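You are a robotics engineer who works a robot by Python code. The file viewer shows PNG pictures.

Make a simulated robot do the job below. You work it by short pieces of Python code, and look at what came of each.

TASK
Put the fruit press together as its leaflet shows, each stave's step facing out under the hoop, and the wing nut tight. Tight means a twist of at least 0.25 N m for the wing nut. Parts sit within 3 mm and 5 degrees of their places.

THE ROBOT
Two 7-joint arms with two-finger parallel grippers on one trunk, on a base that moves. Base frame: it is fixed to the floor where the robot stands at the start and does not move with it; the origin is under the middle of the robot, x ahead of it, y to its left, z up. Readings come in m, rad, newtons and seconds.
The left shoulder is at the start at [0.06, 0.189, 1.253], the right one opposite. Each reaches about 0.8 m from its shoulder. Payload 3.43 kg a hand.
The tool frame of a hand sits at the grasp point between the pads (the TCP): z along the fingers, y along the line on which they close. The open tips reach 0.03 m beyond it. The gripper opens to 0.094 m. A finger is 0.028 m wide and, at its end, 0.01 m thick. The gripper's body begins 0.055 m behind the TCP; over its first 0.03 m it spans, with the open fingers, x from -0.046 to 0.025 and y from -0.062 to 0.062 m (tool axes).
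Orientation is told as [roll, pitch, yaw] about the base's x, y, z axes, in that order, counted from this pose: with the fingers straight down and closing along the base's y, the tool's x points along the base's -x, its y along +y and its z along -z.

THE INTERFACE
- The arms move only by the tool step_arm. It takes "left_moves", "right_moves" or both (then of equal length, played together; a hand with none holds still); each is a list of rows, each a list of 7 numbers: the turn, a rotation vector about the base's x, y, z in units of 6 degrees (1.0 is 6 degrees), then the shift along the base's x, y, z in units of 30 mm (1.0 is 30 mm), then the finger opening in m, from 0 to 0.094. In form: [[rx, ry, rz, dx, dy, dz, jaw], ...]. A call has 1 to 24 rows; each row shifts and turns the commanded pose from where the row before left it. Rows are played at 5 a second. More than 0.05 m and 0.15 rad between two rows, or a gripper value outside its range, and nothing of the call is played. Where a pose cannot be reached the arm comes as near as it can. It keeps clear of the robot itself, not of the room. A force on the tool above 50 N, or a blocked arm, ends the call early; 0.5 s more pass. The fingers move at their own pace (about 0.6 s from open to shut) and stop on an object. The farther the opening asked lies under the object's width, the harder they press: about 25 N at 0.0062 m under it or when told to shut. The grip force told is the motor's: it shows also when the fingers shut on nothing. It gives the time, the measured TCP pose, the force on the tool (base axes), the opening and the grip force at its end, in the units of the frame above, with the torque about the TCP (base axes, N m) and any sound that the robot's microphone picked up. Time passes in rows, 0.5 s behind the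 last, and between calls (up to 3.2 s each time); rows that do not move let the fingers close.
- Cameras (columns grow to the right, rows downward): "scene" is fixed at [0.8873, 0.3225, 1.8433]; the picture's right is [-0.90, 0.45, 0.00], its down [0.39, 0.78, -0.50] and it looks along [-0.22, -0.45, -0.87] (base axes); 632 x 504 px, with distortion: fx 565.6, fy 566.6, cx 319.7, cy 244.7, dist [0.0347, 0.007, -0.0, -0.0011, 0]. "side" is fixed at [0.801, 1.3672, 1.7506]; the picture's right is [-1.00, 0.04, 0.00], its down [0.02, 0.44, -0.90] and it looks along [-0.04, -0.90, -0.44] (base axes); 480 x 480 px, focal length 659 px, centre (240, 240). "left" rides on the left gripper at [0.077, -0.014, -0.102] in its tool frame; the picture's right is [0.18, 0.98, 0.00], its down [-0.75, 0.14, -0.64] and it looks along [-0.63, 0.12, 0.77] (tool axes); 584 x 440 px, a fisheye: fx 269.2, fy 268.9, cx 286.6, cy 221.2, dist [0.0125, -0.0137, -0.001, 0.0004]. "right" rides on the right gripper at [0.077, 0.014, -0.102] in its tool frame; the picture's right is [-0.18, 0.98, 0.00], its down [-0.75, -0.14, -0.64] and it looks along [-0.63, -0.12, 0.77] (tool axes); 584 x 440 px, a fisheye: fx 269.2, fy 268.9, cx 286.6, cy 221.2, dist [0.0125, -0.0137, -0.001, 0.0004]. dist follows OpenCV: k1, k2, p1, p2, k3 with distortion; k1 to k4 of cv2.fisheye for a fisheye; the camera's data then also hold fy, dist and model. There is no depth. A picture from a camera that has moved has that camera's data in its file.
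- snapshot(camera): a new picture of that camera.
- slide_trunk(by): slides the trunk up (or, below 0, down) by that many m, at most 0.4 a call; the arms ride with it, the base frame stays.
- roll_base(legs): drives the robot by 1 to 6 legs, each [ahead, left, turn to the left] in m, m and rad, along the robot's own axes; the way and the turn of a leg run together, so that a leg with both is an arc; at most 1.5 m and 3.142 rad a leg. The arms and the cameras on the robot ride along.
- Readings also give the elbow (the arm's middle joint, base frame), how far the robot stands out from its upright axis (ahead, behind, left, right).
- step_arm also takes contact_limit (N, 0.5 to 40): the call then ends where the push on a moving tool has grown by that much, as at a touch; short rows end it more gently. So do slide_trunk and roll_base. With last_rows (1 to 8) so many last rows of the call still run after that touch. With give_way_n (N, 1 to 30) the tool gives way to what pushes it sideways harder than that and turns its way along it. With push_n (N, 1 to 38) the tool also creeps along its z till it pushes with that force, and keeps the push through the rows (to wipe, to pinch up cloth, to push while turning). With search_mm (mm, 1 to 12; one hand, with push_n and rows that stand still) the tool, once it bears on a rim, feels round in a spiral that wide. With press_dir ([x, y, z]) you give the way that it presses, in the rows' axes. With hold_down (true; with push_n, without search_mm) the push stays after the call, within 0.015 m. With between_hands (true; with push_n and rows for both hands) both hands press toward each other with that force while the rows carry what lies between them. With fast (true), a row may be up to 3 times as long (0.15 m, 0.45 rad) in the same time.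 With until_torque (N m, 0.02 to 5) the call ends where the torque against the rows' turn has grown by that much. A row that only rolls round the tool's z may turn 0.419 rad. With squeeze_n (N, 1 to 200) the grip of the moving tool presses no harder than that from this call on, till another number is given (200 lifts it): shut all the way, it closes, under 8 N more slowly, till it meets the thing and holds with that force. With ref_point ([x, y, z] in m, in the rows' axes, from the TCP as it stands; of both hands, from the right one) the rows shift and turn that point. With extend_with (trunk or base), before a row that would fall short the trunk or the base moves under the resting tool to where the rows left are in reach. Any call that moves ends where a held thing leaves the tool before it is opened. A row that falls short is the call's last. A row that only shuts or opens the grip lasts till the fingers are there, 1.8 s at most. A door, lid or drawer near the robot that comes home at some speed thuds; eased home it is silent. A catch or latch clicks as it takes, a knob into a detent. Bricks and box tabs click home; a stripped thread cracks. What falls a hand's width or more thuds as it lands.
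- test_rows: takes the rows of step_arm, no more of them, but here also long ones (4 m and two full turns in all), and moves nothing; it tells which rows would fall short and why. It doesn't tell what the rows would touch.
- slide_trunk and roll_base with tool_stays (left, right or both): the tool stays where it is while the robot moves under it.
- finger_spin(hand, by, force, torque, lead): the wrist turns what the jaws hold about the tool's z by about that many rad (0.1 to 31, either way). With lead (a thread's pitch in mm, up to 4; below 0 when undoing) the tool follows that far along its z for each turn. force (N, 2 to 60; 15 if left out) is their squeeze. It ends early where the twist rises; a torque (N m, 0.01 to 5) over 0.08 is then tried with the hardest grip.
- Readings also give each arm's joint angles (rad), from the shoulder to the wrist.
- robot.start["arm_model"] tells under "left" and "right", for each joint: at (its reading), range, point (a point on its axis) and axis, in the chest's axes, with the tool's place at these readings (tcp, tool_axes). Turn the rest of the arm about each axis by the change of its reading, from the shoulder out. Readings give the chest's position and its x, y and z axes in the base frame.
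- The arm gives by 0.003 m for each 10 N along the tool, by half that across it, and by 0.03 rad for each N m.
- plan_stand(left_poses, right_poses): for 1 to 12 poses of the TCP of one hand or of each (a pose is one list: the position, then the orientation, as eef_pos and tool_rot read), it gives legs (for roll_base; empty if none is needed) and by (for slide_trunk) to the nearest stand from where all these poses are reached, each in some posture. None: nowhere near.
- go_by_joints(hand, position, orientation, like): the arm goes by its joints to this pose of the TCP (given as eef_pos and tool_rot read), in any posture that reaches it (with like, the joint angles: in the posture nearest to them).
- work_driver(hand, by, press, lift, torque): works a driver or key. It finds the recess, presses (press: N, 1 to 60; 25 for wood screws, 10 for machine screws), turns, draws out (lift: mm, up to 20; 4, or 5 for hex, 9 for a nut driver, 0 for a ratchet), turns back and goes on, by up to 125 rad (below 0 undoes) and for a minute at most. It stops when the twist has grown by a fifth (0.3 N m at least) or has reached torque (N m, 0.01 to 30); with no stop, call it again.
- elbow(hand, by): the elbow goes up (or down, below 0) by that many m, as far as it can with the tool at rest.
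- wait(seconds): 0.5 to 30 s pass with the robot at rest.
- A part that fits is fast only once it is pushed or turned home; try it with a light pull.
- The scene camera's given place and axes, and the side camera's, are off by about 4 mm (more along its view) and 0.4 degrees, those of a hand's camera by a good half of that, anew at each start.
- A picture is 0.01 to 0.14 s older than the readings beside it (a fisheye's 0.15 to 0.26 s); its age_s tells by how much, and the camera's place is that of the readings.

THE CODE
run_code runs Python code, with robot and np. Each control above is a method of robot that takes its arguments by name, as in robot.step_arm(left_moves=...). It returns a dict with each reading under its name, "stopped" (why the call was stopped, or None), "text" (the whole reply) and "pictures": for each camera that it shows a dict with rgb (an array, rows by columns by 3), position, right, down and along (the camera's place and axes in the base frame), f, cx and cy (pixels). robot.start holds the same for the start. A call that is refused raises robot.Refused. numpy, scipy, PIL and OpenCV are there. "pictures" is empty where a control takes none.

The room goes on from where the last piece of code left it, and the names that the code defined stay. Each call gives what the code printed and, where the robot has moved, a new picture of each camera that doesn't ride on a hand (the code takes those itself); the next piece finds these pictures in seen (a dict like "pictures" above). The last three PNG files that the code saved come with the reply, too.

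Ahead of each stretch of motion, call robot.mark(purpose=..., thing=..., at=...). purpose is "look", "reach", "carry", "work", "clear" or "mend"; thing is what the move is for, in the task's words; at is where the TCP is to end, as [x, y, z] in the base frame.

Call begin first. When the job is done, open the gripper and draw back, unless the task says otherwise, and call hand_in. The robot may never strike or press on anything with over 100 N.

Request:
begin()

```text
The code runs in /workdir/runs/start0.
t: 0.0
left_eef_pos: [0.4206, 0.1739, 1.0495]
left_tool_rot: [0.0, 0.001, 0.001]
left_contact_force: [0.0, 0.0, 0.8]
left_wrist_torque: [0.0, -0.03, 0.0]
left_gripper_width: 0.0941
left_grasp_force: 0.0
left_joint angles: [-0.042, 0.426, 0.396, 1.845, 0.0, 0.473, 0.042]
left_elbow: [0.2672, 0.177, 1.4804]
right_eef_pos: [0.315, -0.153, 1.0735]
right_tool_rot: [0.001, 0.001, -0.001]
right_contact_force: [-0.7, -0.9, 0.3]
right_wrist_torque: [0.01, -0.01, 0.02]
right_gripper_width: 0.0943
right_grasp_force: 0.1
right_joint angles: [-0.138, -0.026, 0.681, 2.094, 0.0, 0.391, 0.138]
right_elbow: [0.1774, -0.1746, 1.5134]
trunk travel left (down, up): [-0.825, 0.165]
robot x, y, heading: [-0.0012, -0.0006, 0.002]
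stands out: [0.467, 0.23, 0.257, 0.263]
chest position: [0.0021, -0.0, 1.2535]
chest axes: [[1.0, 0.0, -0.0013], [0.0, 1.0, 0.0], [0.0013, 0.0, 1.0]]
at 0 s; pictures: scene, side
```

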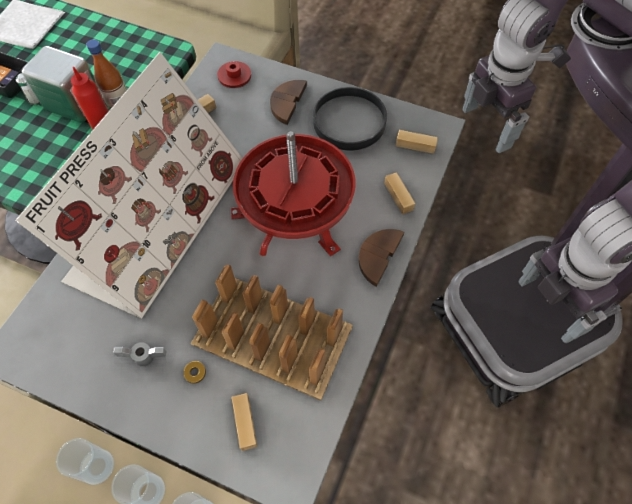

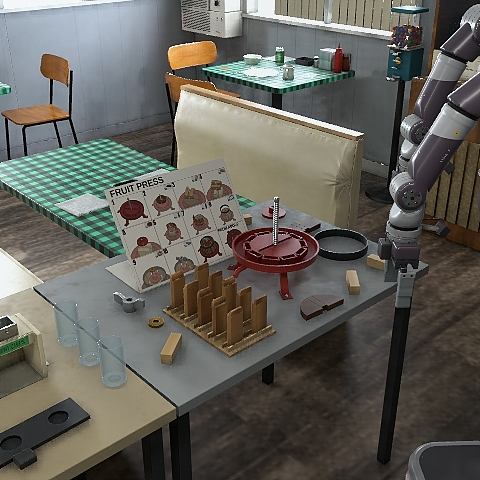

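```python
from PIL import Image
import cv2, json
print(robot.start.keys())
print(robot.start['arm_model'])
def save(p,name,crop=None,s=1):
    im=Image.fromarray(p['rgb'] if isinstance(p,dict) else p)
    if crop: im=im.crop(crop)
    im=im.resize((int(im.width*s),int(im.height*s)),Image.LANCZOS)
    im.save(name)
for k,v in robot.start['pictures'].items():
    print(k,{a:b for a,b in v.items() if a!='rgb'})
L=robot.snapshot(camera='left'); R=robot.snapshot(camera='right')
print(L['text'])
print({a:b for a,b in L['pictures']['left'].items() if a!='rgb'})
save(robot.start['pictures']['scene'],'a.png',(0,40,260,330),4)
save(L['pictures']['left'],'l.png',None,2)
save(R['pictures']['right'],'r.png',None,2)
```

```text
dict_keys(['stopped', 'text', 't', 'left_eef_pos', 'left_tool_rot', 'left_contact_force', 'left_wrist_torque', 'left_gripper_width', 'left_grasp_force', 'left_joint angles', 'left_elbow', 'right_eef_pos', 'right_tool_rot', 'right_contact_force', 'right_wrist_torque', 'right_gripper_width', 'right_grasp_force', 'right_joint angles', 'right_elbow', 'trunk travel left (down, up)', 'robot x, y, heading', 'stands out', 'chest position', 'chest axes', 'pictures', 'arm_model'])
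{'left': {'at': [-0.04241, 0.42499, 0.39706, 1.84551, -0.00017, 0.47368, 0.04259], 'range': [[-2.25147, 2.25147], [-0.31416, 2.70526], [-0.45379, 1.65806], [0.03491, 2.56563], [-2.86234, 2.86234], [-2.00713, 0.95993], [-3.00197, 3.00197]], 'point': [[0.0585, 0.1888, -0.0995], [0.0584, 0.1888, 0.0005], [0.1236, 0.186, 0.1452], [0.2633, 0.1801, 0.2281], [0.3337, 0.1771, 0.167], [0.4177, 0.1735, 0.0034], [0.4179, 0.1735, -0.0666]], 'axis': [[-0.0013, 0.0, 1.0], [0.0424, 0.9991, 0.0001], [0.0424, 0.9991, 0.0001], [0.0424, 0.9991, 0.0001], [-0.4572, 0.0193, 0.8892], [0.0426, 0.9991, 0.0002], [-0.0016, -0.0001, 1.0]], 'slides': [False, False, False, False, False, False, False], 'tcp': [0.4181, 0.1735, -0.2016], 'tool_axes': [[-1.0, 0.0, -0.0016], [0.0, 1.0, 0.0001], [0.0016, 0.0001, -1.0]]}, 'right': {'at': [-0.13788, -0.02583, 0.6812, 2.09422, -0.00017, 0.39183, 0.13806], 'range': [[-2.25147, 2.25147], [-0.31416, 2.70526], [-0.45379, 1.65806], [0.03491, 2.56563], [-2.86234, 2.86234], [-2.00713, 0.95993], [-3.00197, 3.00197]], 'point': [[0.0585, -0.1889, -0.0995], [0.0584, -0.1889, 0.0005], [0.0541, -0.1895, 0.1592], [0.1771, -0.1724, 0.2641], [0.2416, -0.1634, 0.1974], [0.3114, -0.1538, 0.0275], [0.3115, -0.1538, -0.0425]], 'axis': [[0.0013, 0.0, -1.0], [-0.1374, 0.9905, -0.0001], [-0.1374, 0.9905, -0.0001], [-0.1374, 0.9905, -0.0001], [0.3795, 0.0525, -0.9237], [-0.1376, 0.9905, -0.0002], [0.0014, 0.0, -1.0]], 'slides': [False, False, False, False, False, False, False], 'tcp': [0.3117, -0.1538, -0.1775], 'tool_axes': [[-1.0, -0.0001, -0.0014], [-0.0001, 1.0, 0.0], [0.0014, 0.0, -1.0]]}}
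scene {'position': array([0.8873, 0.3225, 1.8433]), 'right': array([-0.895,  0.446,  0.   ]), 'down': array([ 0.3865,  0.7756, -0.4991]), 'along': array([-0.2226, -0.4467, -0.8665]), 'f': 565.6, 'cx': 319.7, 'cy': 244.7, 'fy': 566.6, 'dist': array([ 0.0347,  0.007 , -0.    , -0.0011,  0.    ]), 'model': 'radial', 'age_s': 0.035}
right {'position': array([ 0.2377, -0.1377,  1.1759]), 'right': array([ 1.834e-01,  9.830e-01, -5.000e-04]), 'down': array([ 0.7549, -0.1405,  0.6407]), 'along': array([ 0.6297, -0.1179, -0.7678]), 'f': 269.2, 'cx': 286.6, 'cy': 221.2, 'fy': 268.9, 'dist': array([ 0.0125, -0.0137, -0.001 ,  0.0004]), 'model': 'fisheye', 'age_s': 0.198}
left {'position': array([0.3436, 0.1584, 1.1519]), 'right': array([-0.1829,  0.9831,  0.0011]), 'down': array([0.755 , 0.1398, 0.6407]), 'along': array([ 0.6297,  0.118 , -0.7678]), 'f': 269.2, 'cx': 286.6, 'cy': 221.2, 'fy': 268.9, 'dist': array([ 0.0125, -0.0137, -0.001 ,  0.0004]), 'model': 'fisheye', 'age_s': 0.183}
side {'position': array([0.801 , 1.3672, 1.7506]), 'right': array([-0.9992,  0.0405,  0.    ]), 'down': array([ 0.018 ,  0.4428, -0.8965]), 'along': array([-0.0363, -0.8957, -0.4431]), 'f': 659.4, 'cx': 240.0, 'cy': 240.0, 'age_s': 0.031}
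taken
{'position': array([0.3436, 0.1584, 1.1519]), 'right': array([-0.1829,  0.9831,  0.0011]), 'down': array([0.755 , 0.1398, 0.6407]), 'along': array([ 0.6297,  0.118 , -0.7678]), 'f': 269.2, 'cx': 286.6, 'cy': 221.2, 'fy': 268.9, 'dist': array([ 0.0125, -0.0137, -0.001 ,  0.0004]), 'model': 'fisheye', 'age_s': 0.183}
at 0 s; pictures: a.png, l.png, r.png
```

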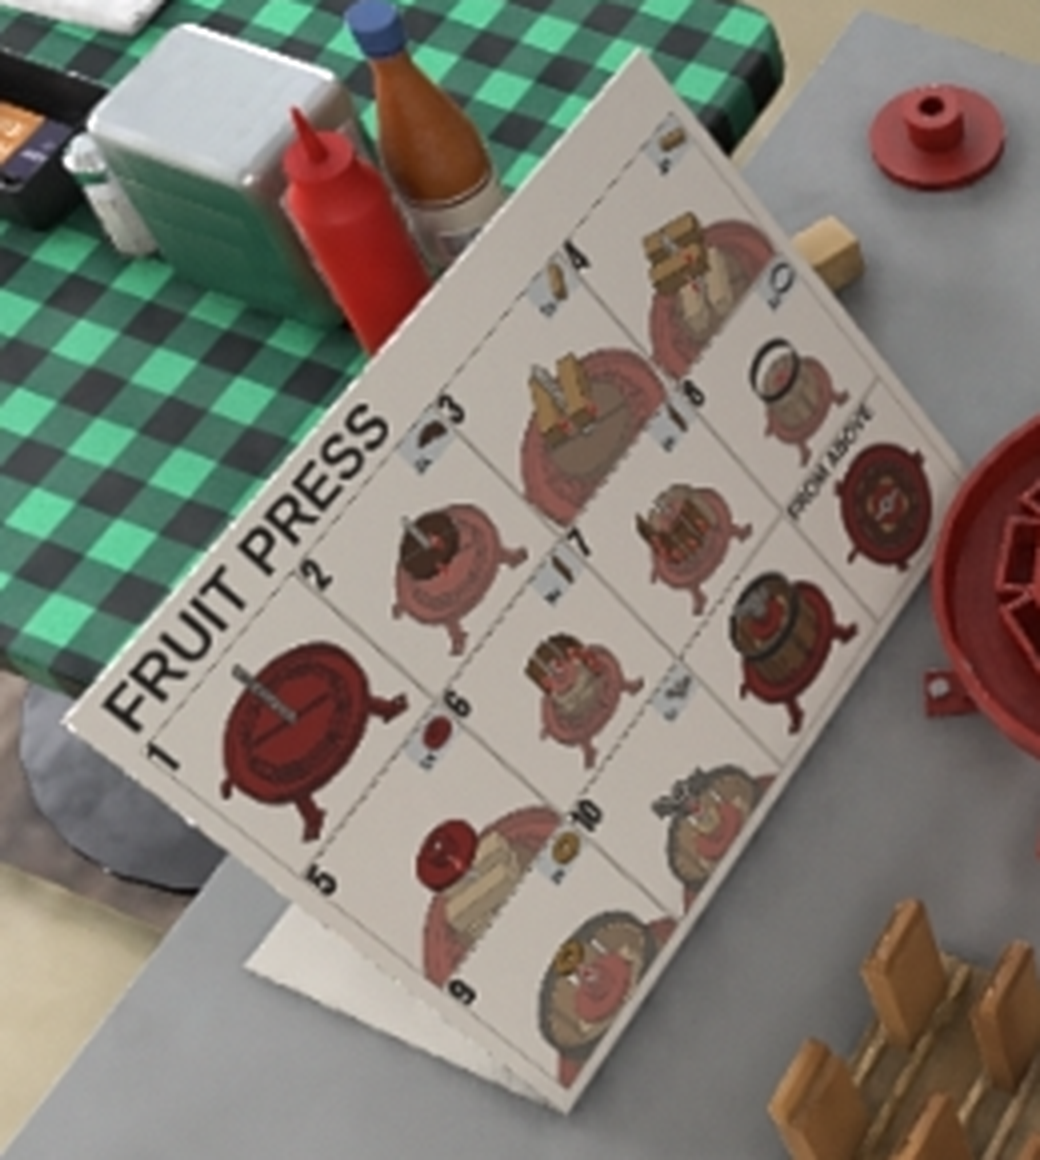

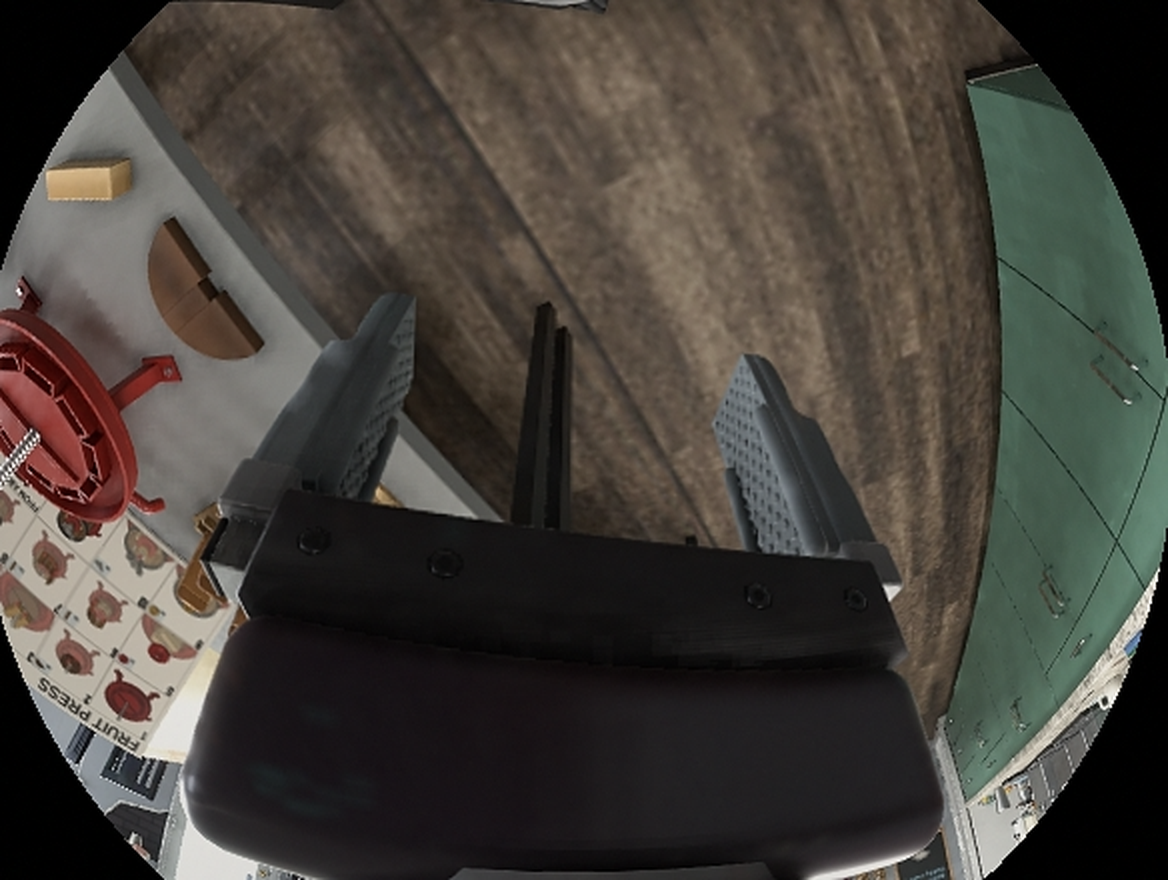

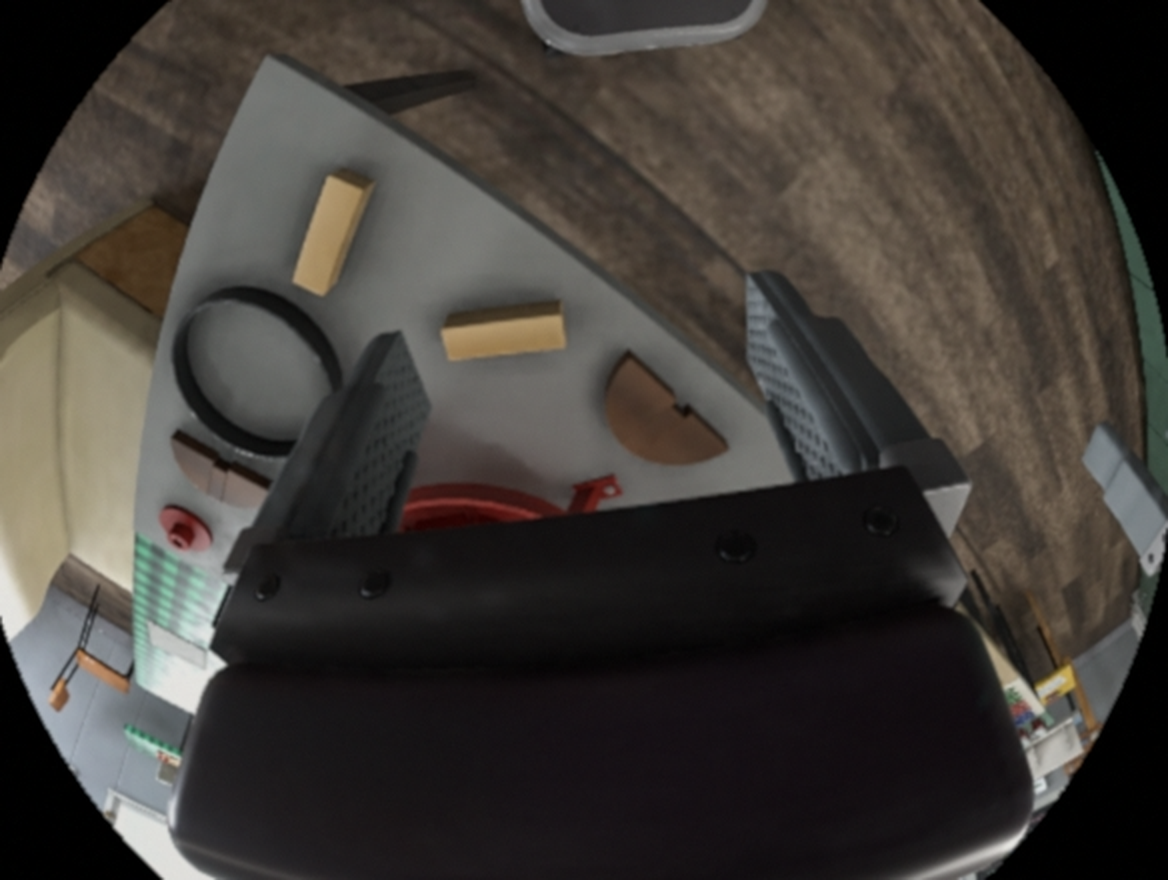

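```python
from scipy.spatial.transform import Rotation as Rot
np.set_printoptions(precision=4,suppress=True,linewidth=160)
def camR(p):
    M=np.array([p['right'],p['down'],p['along']],float)
    U,S,Vt=np.linalg.svd(M); return U@Vt
def proj(p,X):
    X=np.asarray(X,float); sh=X.shape[:-1]; X=X.reshape(-1,3)
    c=(X-np.array(p['position']))@camR(p).T
    fx=p['f']; fy=p.get('fy',fx); m=p.get('model')
    if m=='fisheye':
        r=np.hypot(c[:,0],c[:,1]); th=np.arctan2(r,c[:,2]); k=p['dist']
        td=th*(1+k[0]*th**2+k[1]*th**4+k[2]*th**6+k[3]*th**8)
        x=c[:,0]/np.maximum(r,1e-12)*td; y=c[:,1]/np.maximum(r,1e-12)*td
    else:
        x=c[:,0]/c[:,2]; y=c[:,1]/c[:,2]
        if 'dist' in p:
            k1,k2,p1,p2,k3=p['dist']; r2=x*x+y*y; f=1+k1*r2+k2*r2**2+k3*r2**3
            x,y=x*f+2*p1*x*y+p2*(r2+2*x*x), y*f+p1*(r2+2*y*y)+2*p2*x*y
    return np.stack([fx*x+p['cx'],fy*y+p['cy']],-1).reshape(sh+(2,))
def ray(p,uv):
    uv=np.asarray(uv,float); sh=uv.shape[:-1]; uv=uv.reshape(-1,2)
    fx=p['f']; fy=p.get('fy',fx); m=p.get('model')
    x=(uv[:,0]-p['cx'])/fx; y=(uv[:,1]-p['cy'])/fy
    if m=='fisheye':
        k=p['dist']; td=np.hypot(x,y); th=td.copy()
        for i in range(20): th=td/(1+k[0]*th**2+k[1]*th**4+k[2]*th**6+k[3]*th**8)
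        s=np.sin(th)/np.maximum(td,1e-12); d=np.stack([x*s,y*s,np.cos(th)],-1)
    else:
        if 'dist' in p:
            k1,k2,p1,p2,k3=p['dist']; x0,y0=x.copy(),y.copy()
            for i in range(20):
                r2=x*x+y*y; f=1+k1*r2+k2*r2**2+k3*r2**3
                x,y=(x0-2*p1*x*y-p2*(r2+2*x*x))/f,(y0-p1*(r2+2*y*y)-2*p2*x*y)/f
        d=np.stack([x,y,np.ones_like(x)],-1); d/=np.linalg.norm(d,axis=1)[:,None]
    return (d@camR(p)).reshape(sh+(3,))
def onz(p,uv,z):
    d=ray(p,uv); o=np.array(p['position']); t=(z-o[2])/d[...,2]
    return o+d*t[...,None]
def tri(*obs):
    A=np.zeros((3,3)); b=np.zeros(3)
    for p,uv in obs:
        d=ray(p,uv); P=np.eye(3)-np.outer(d,d); A+=P; b+=P@np.array(p['position'])
    X=np.linalg.solve(A,b)
    return X,[np.round(proj(p,X)-np.array(uv),1) for p,uv in obs]
def avg(cam,n=6):
    ps=[robot.snapshot(camera=cam)['pictures'][cam] for i in range(n)]
    p=dict(ps[-1]); p['rgb']=np.mean([q['rgb'].astype(float) for q in ps],0).round().astype(np.uint8); return p
def warp(p,o,ex,ey,w,h,res):
    u,v=np.meshgrid(np.arange(int(w/res)),np.arange(int(h/res)))
    X=np.array(o)+u[...,None]*res*np.array(ex)+v[...,None]*res*np.array(ey)
    uv=proj(p,X).astype(np.float32)
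    return cv2.remap(p['rgb'],uv[...,0],uv[...,1],cv2.INTER_CUBIC)
def zoom(p,name,crop,s,grid=10,pts=None):
    rgb=p['rgb'] if isinstance(p,dict) else p
    x0,y0,x1,y1=crop
    im=cv2.resize(rgb[y0:y1,x0:x1],None,fx=s,fy=s,interpolation=cv2.INTER_CUBIC)
    if grid:
        for x in range((x0//grid+1)*grid,x1,grid):
            X=int((x-x0+.5)*s); cv2.line(im,(X,0),(X,8),(255,255,0),1)
            if x%(2*grid)==0: cv2.putText(im,str(x),(X-12,20),0,0.4,(255,255,0),1)
        for y in range((y0//grid+1)*grid,y1,grid):
            Y=int((y-y0+.5)*s); cv2.line(im,(0,Y),(8,Y),(255,255,0),1)
            if y%(2*grid)==0: cv2.putText(im,str(y),(10,Y+4),0,0.4,(255,255,0),1)
    if pts is not None:
        for q in np.asarray(pts).reshape(-1,2):
            cv2.circle(im,(int((q[0]-x0+.5)*s),int((q[1]-y0+.5)*s)),1,(0,255,255),-1)
    if name: Image.fromarray(im).save(name)
    return im
S0=avg('scene',10); D0=avg('side',10); L0=avg('left',6); R0=avg('right',6)
for a,b in [((16,220),(104,190)),((160,52),(224,158)),((142,318),(140,293))]:
    print(tri((S0,a),(D0,b)))
A=tri((S0,(16,220)),(D0,(104,190)))[0];B=tri((S0,(160,52)),(D0,(224,158)))[0];C=tri((S0,(142,318)),(D0,(140,293)))[0]
ex=(B-A)/np.linalg.norm(B-A); ey=(C-A); ey-=ex*(ex@ey); ey/=np.linalg.norm(ey)
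print(np.linalg.norm(B-A),np.linalg.norm(C-A),ex,ey)
w=np.linalg.norm(B-A);h=np.linalg.norm(C-A)
Image.fromarray(warp(S0,A,ex,ey,w,h,0.00025)).save('a.png')
Image.fromarray(warp(D0,A,ex,ey,w,h,0.00025)).save('b.png')
Image.fromarray(warp(L0,A,ex,ey,w,h,0.00025)).save('c.png')
```

```text
(array([ 1.1047, -0.3336,  1.0698]), [array([-1.2,  0.4]), array([0.7, 0.1])])
(array([ 0.7719, -0.6118,  1.0609]), [array([ 0.3, -0.2]), array([-0.2,  0. ])])
(array([ 1.0104, -0.2182,  0.8077]), [array([-2.,  1.]), array([ 1.5, -0. ])])
0.43389635735245546 0.3015575281016043 [-0.7671 -0.6412 -0.0207] [-0.3031  0.3908 -0.8691]
at 0 s; pictures: a.png, b.png, c.png
```

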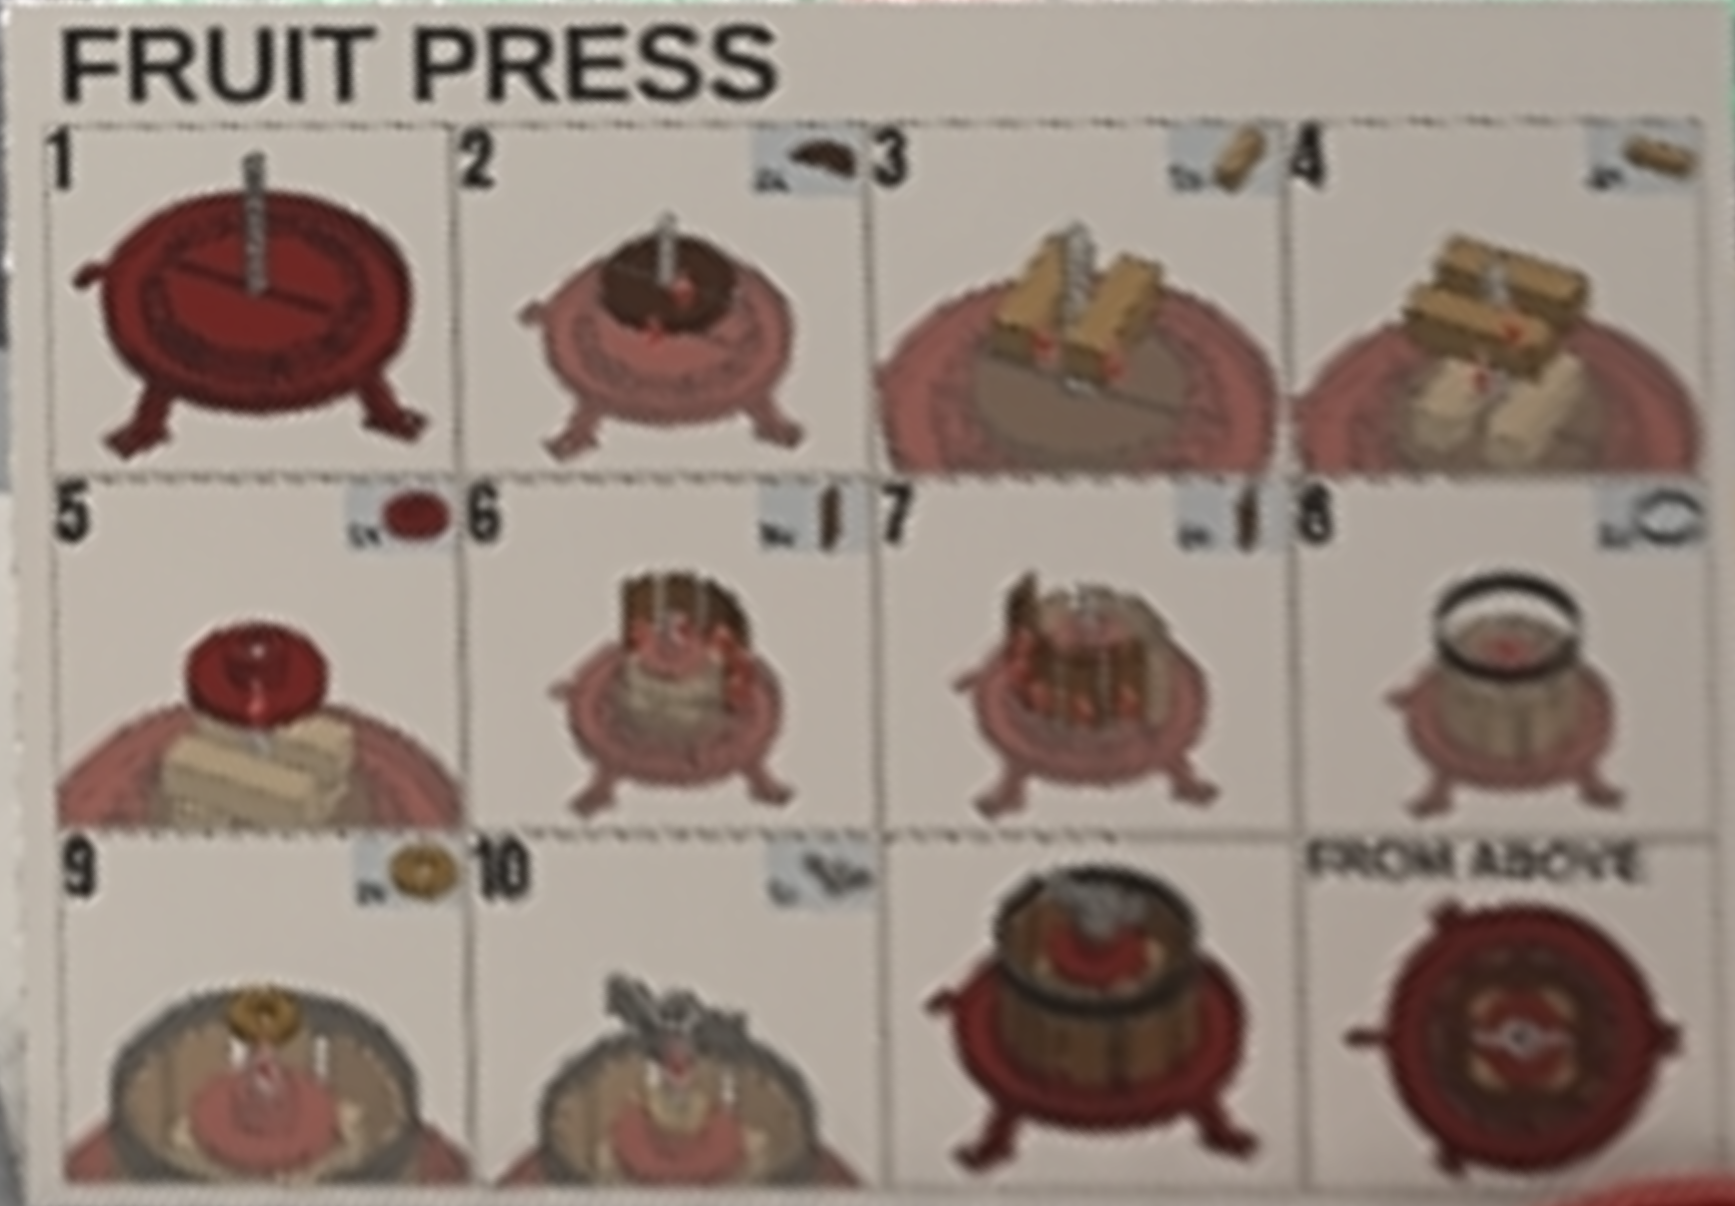

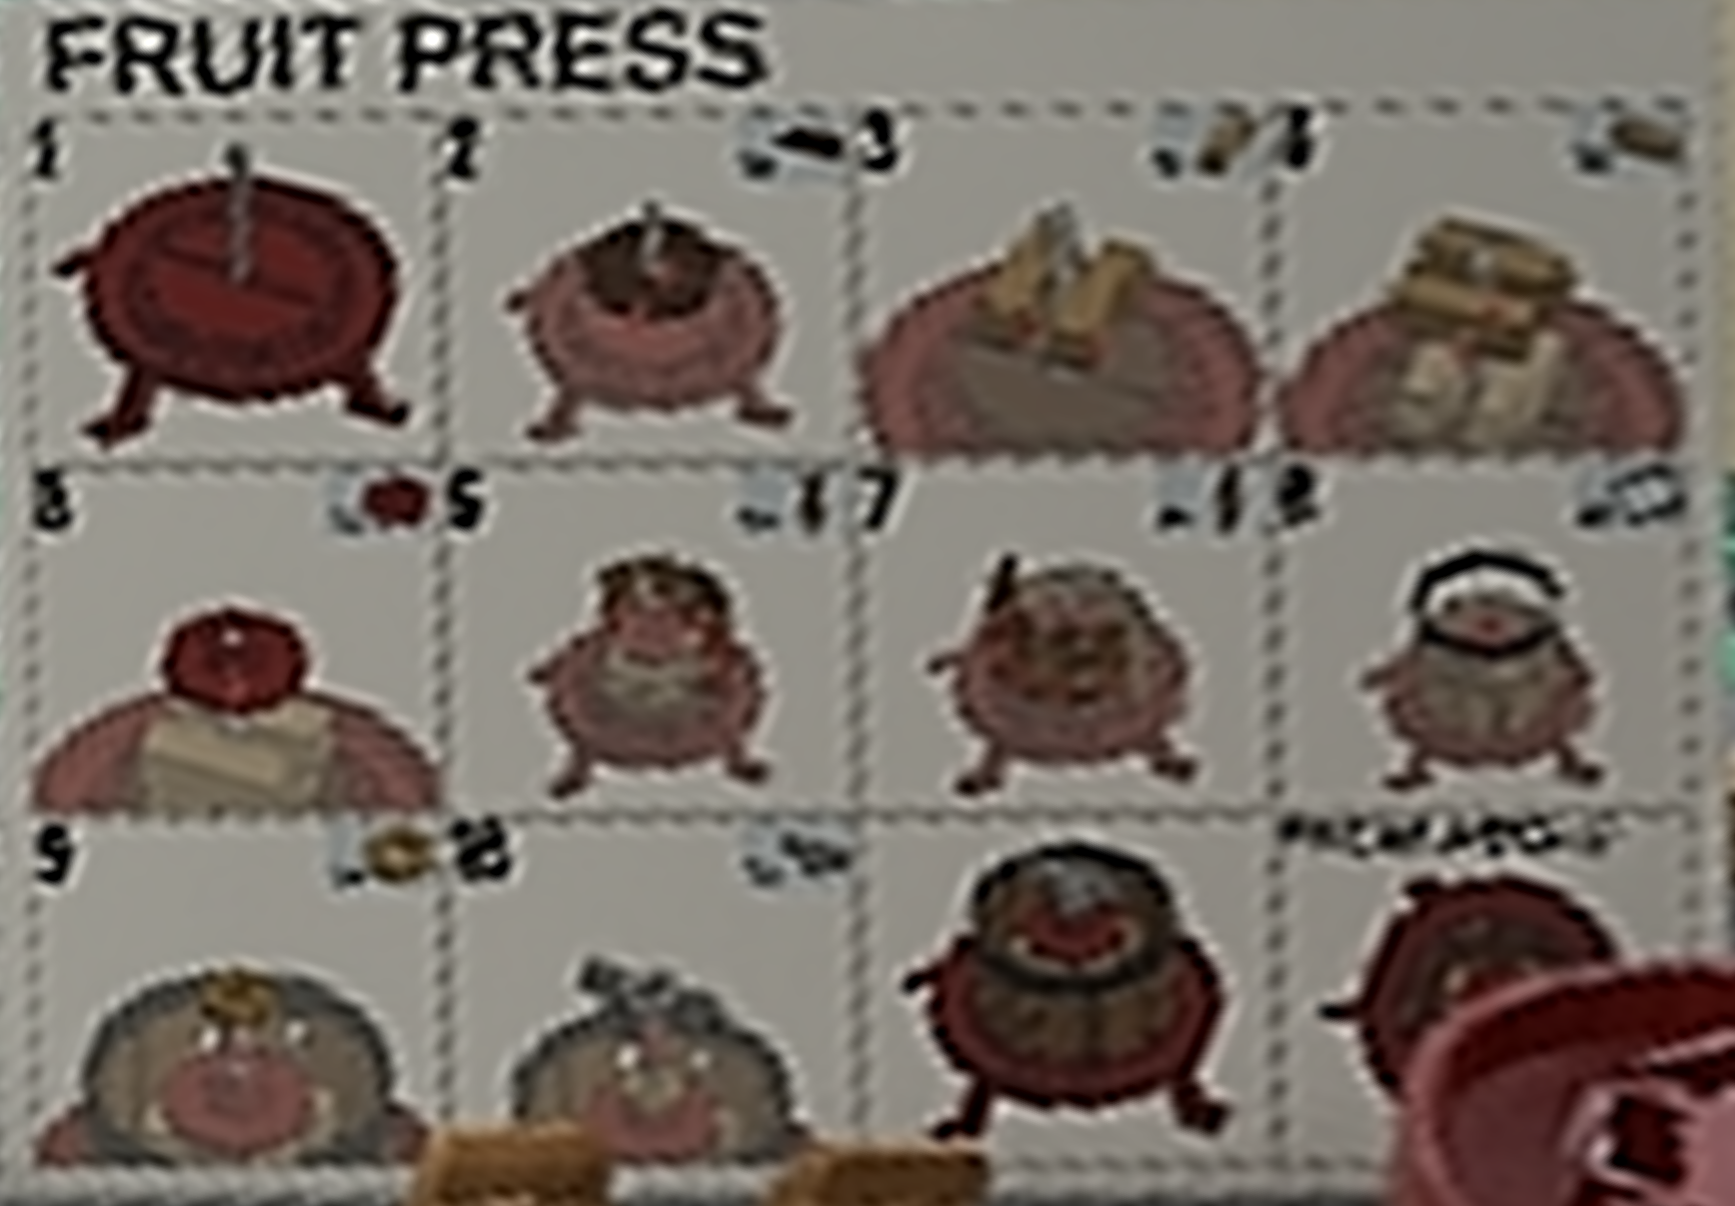

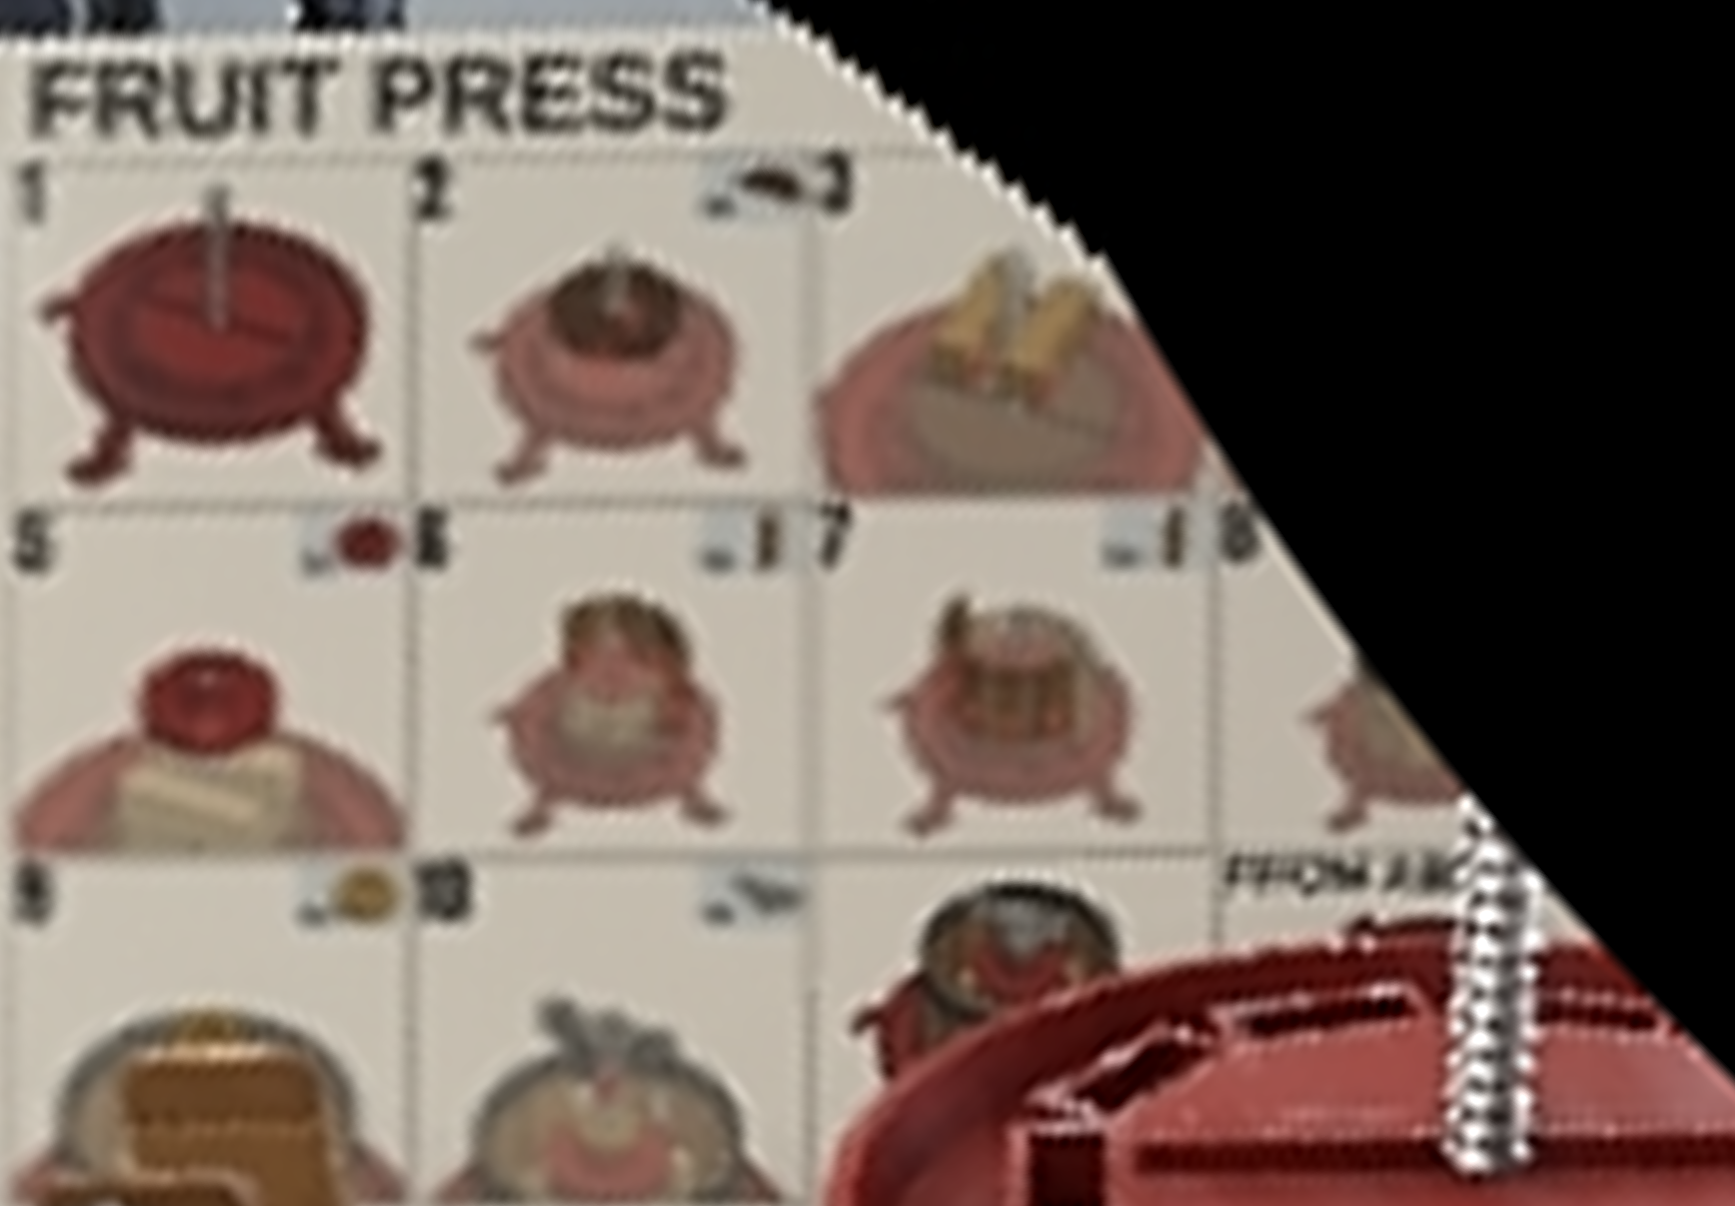

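```python
zoom(S0,'a.png',(190,45,450,295),5)
zoom(S0,'b.png',(100,250,370,460),5)
zoom(D0,'c.png',(100,185,400,375),5)
```

```text
at 0 s; pictures: a.png, b.png, c.png
```

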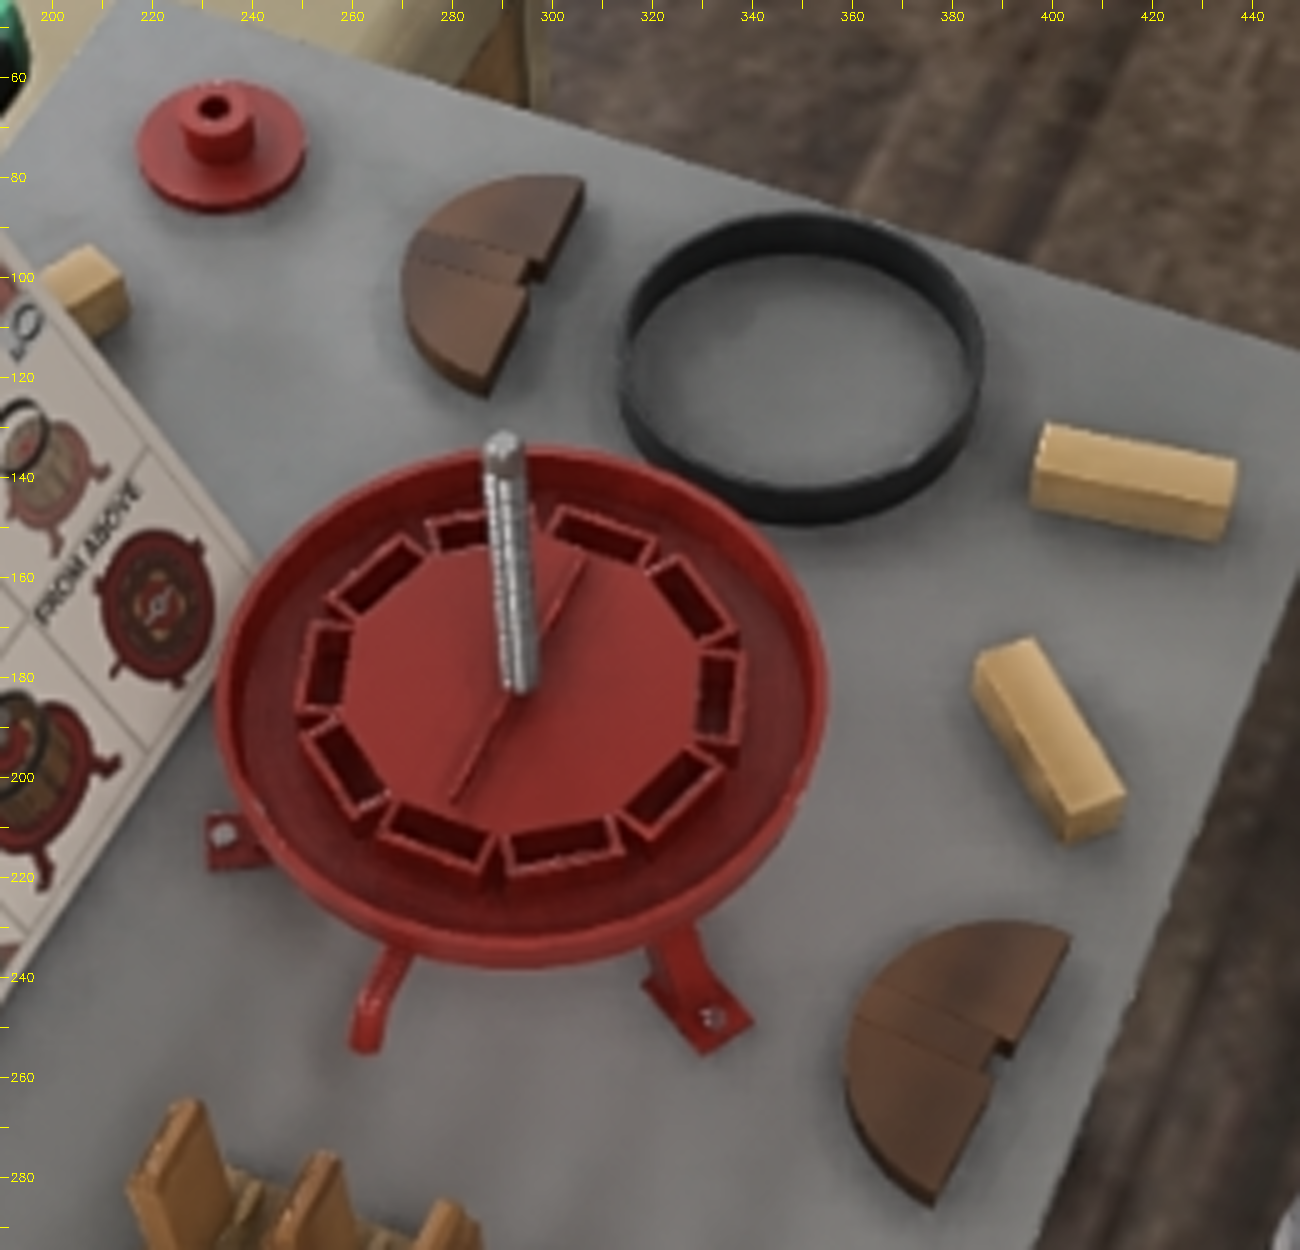

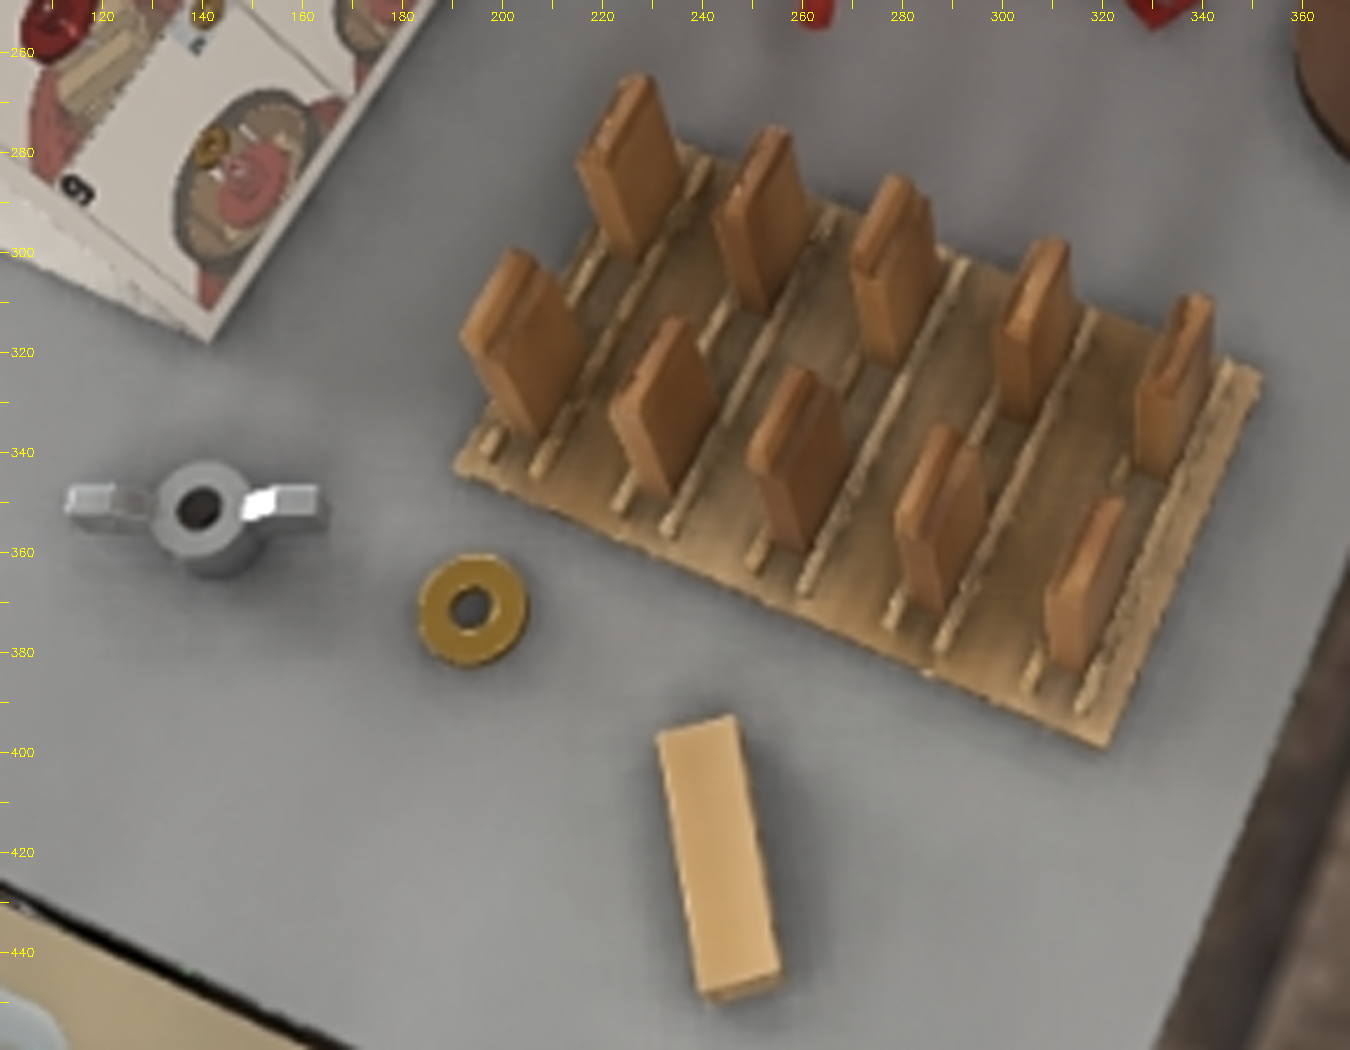

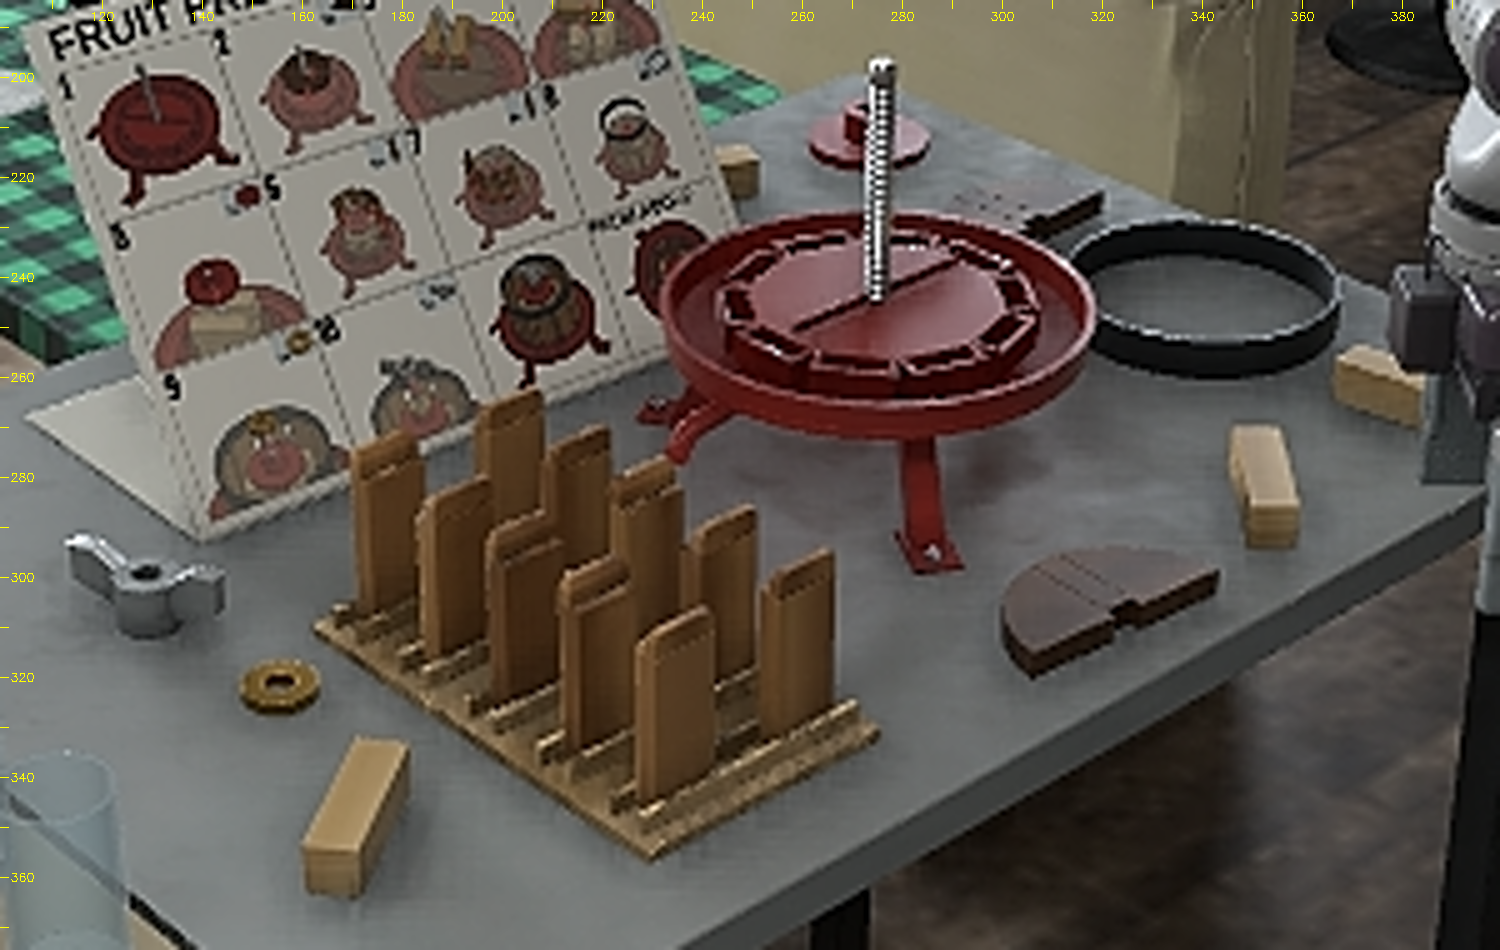

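```python
za=lambda X,Y:(190+X/5-.5,45+Y/5-.5)
zb=lambda X,Y:(100+X/5-.5,250+Y/5-.5)
zc=lambda X,Y:(100+X/5-.5,185+Y/5-.5)
pairs={'sp_top':(za(503,442),zc(882,64)),'sp_base':(za(519,683),zc(876,295)),'rib1':(za(453,800),zc(793,330)),'rib2':(za(585,560),zc(960,258)),
'bolt':(za(711,1017),zc(933,552)),'rk1':(zb(455,465),zc(315,625)),'rk2':(zb(1105,745),zc(652,855)),'rk3':(zb(1263,375),zc(880,733)),
'washer':(zb(471,607),zc(280,681)),'nut':(zb(199,509),zc(145,572)),'hp1':(za(932,1200),zc(1031,655)),'hp2':(za(1071,935),zc(1219,568)),'red':(za(214,107),zc(868,106)),
'blkL1':(zb(702,992),zc(303,848)),'blkL2':(zb(780,972),zc(360,852)),'blkL3':(zb(736,715),zc(408,742)),'blkL4':(zb(657,735),zc(357,738)),
'tablecorner':((464.5,119.5),(430,264))}
for k,(a,b) in pairs.items(): print(k,*tri((S0,a),(D0,b)))
```

```text
sp_top [ 0.6295 -0.3224  1.0463] [array([-1.5,  1.1]), array([ 1.2, -0.4])]
sp_base [ 0.6303 -0.3194  0.9039] [array([-1.1,  0.8]), array([ 0.9, -0.3])]
rib1 [ 0.6795 -0.2793  0.9032] [array([-1.7,  1.1]), array([ 1.4, -0.4])]
rib2 [ 0.5778 -0.3644  0.9044] [array([-0.8,  0.6]), array([ 0.6, -0.2])]
bolt [ 0.6066 -0.1916  0.8091] [array([-1.6,  1.1]), array([ 1.4, -0.4])]
rk1 [ 0.9426 -0.1273  0.8097] [array([-1.8,  1. ]), array([ 1.4, -0.1])]
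rk2 [0.7684 0.0788 0.8071] [array([-2.1,  1.4]), array([ 1.9, -0.3])]
rk3 [ 0.6497 -0.0223  0.8057] [array([-2.3,  1.5]), array([ 2. , -0.6])]
washer [ 0.9565 -0.0716  0.8113] [array([-2. ,  1.1]), array([ 1.6, -0.1])]
nut [ 1.0317 -0.1425  0.8352] [array([-2.2,  1.1]), array([1.6, 0. ])]
hp1 [ 0.5681 -0.0725  0.8177] [array([-1.7,  1.2]), array([ 1.5, -0.5])]
hp2 [ 0.4549 -0.1543  0.8183] [array([-1.7,  1.2]), array([ 1.5, -0.6])]
red [ 0.5961 -0.7567  0.8329] [array([-0.8,  0.6]), array([ 0.7, -0.3])]
blkL1 [0.9316 0.097  0.8286] [array([-2.5,  1.6]), array([ 2.1, -0.1])]
blkL2 [0.905  0.1033 0.8303] [array([-2.3,  1.5]), array([ 1.9, -0.2])]
blkL3 [0.8853 0.016  0.8318] [array([-2.6,  1.6]), array([ 2.1, -0.2])]
blkL4 [0.9119 0.0093 0.8301] [array([-2. ,  1.2]), array([ 1.6, -0.1])]
tablecorner [ 0.1507 -0.3714  0.7992] [array([-0.9,  0.8]), array([ 0.8, -0.5])]
at 0 s; pictures: none, as the robot has not moved
```

```python
ZT=0.802
def topview(p,z,c,size,res,ang=0,name=None,grid=0.05):
    # up in picture = direction ang (ahead), left = its left
    f=np.array([np.cos(ang),np.sin(ang),0]); l=np.array([-np.sin(ang),np.cos(ang),0])
    if np.isscalar(size): size=(size,size)
    o=np.array([c[0],c[1],z])+f*size[1]/2+l*size[0]/2
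    im=warp(p,o,-l,-f,size[0],size[1],res).copy()
    if grid:
        for k in range(-40,41):
            X=int((size[0]/2-k*grid)/res); Y=int((size[1]/2-k*grid)/res)
            if 0<=X<im.shape[1]: cv2.line(im,(X,0),(X,10),(255,255,0),1); cv2.putText(im,'%g'%round(k*grid*1000),(X-10,22),0,0.4,(255,255,0),1)
            if 0<=Y<im.shape[0]: cv2.line(im,(0,Y),(10,Y),(255,255,0),1); cv2.putText(im,'%g'%round(k*grid*1000),(12,Y+4),0,0.4,(255,255,0),1)
    if name: Image.fromarray(im).save(name)
    return im
e1=onz(S0,(464.5,119.5),ZT); e2=onz(S0,(314,500),ZT); print(e1,e2,np.degrees(np.arctan2(*(e2-e1)[1::-1])))
print(onz(S0,(215,43),ZT),onz(S0,(0,380),ZT))
TA=np.arctan2(*(e2-e1)[1::-1])-np.pi/2
topview(S0,ZT,(0.63,-0.32),(1.3,1.1),0.001,TA,'a.png')
topview(S0,0.903,(0.63,-0.32),(.3,.3),0.0003,TA,'b.png',0.01)
print(TA)
print(robot.start['text'])
```

```text
[ 0.1494 -0.3706  0.802 ] [0.8482 0.223  0.802 ] 40.35025060183619
[ 0.5932 -0.8896  0.802 ] [ 1.2751 -0.2198  0.802 ]
-0.8665515997880315
t: 0.0
left_eef_pos: [0.4206, 0.1739, 1.0495]
left_tool_rot: [0.0, 0.001, 0.001]
left_contact_force: [0.0, 0.0, 0.8]
left_wrist_torque: [0.0, -0.03, 0.0]
left_gripper_width: 0.0941
left_grasp_force: 0.0
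left_joint angles: [-0.042, 0.426, 0.396, 1.845, 0.0, 0.473, 0.042]
left_elbow: [0.2672, 0.177, 1.4804]
right_eef_pos: [0.315, -0.153, 1.0735]
right_tool_rot: [0.001, 0.001, -0.001]
right_contact_force: [-0.7, -0.9, 0.3]
right_wrist_torque: [0.01, -0.01, 0.02]
right_gripper_width: 0.0943
right_grasp_force: 0.1
right_joint angles: [-0.138, -0.026, 0.681, 2.094, 0.0, 0.391, 0.138]
right_elbow: [0.1774, -0.1746, 1.5134]
trunk travel left (down, up): [-0.825, 0.165]
robot x, y, heading: [-0.0012, -0.0006, 0.002]
stands out: [0.467, 0.23, 0.257, 0.263]
chest position: [0.0021, -0.0, 1.2535]
chest axes: [[1.0, 0.0, -0.0013], [0.0, 1.0, 0.0], [0.0013, 0.0, 1.0]]
at 0 s; pictures: a.png, b.png
```

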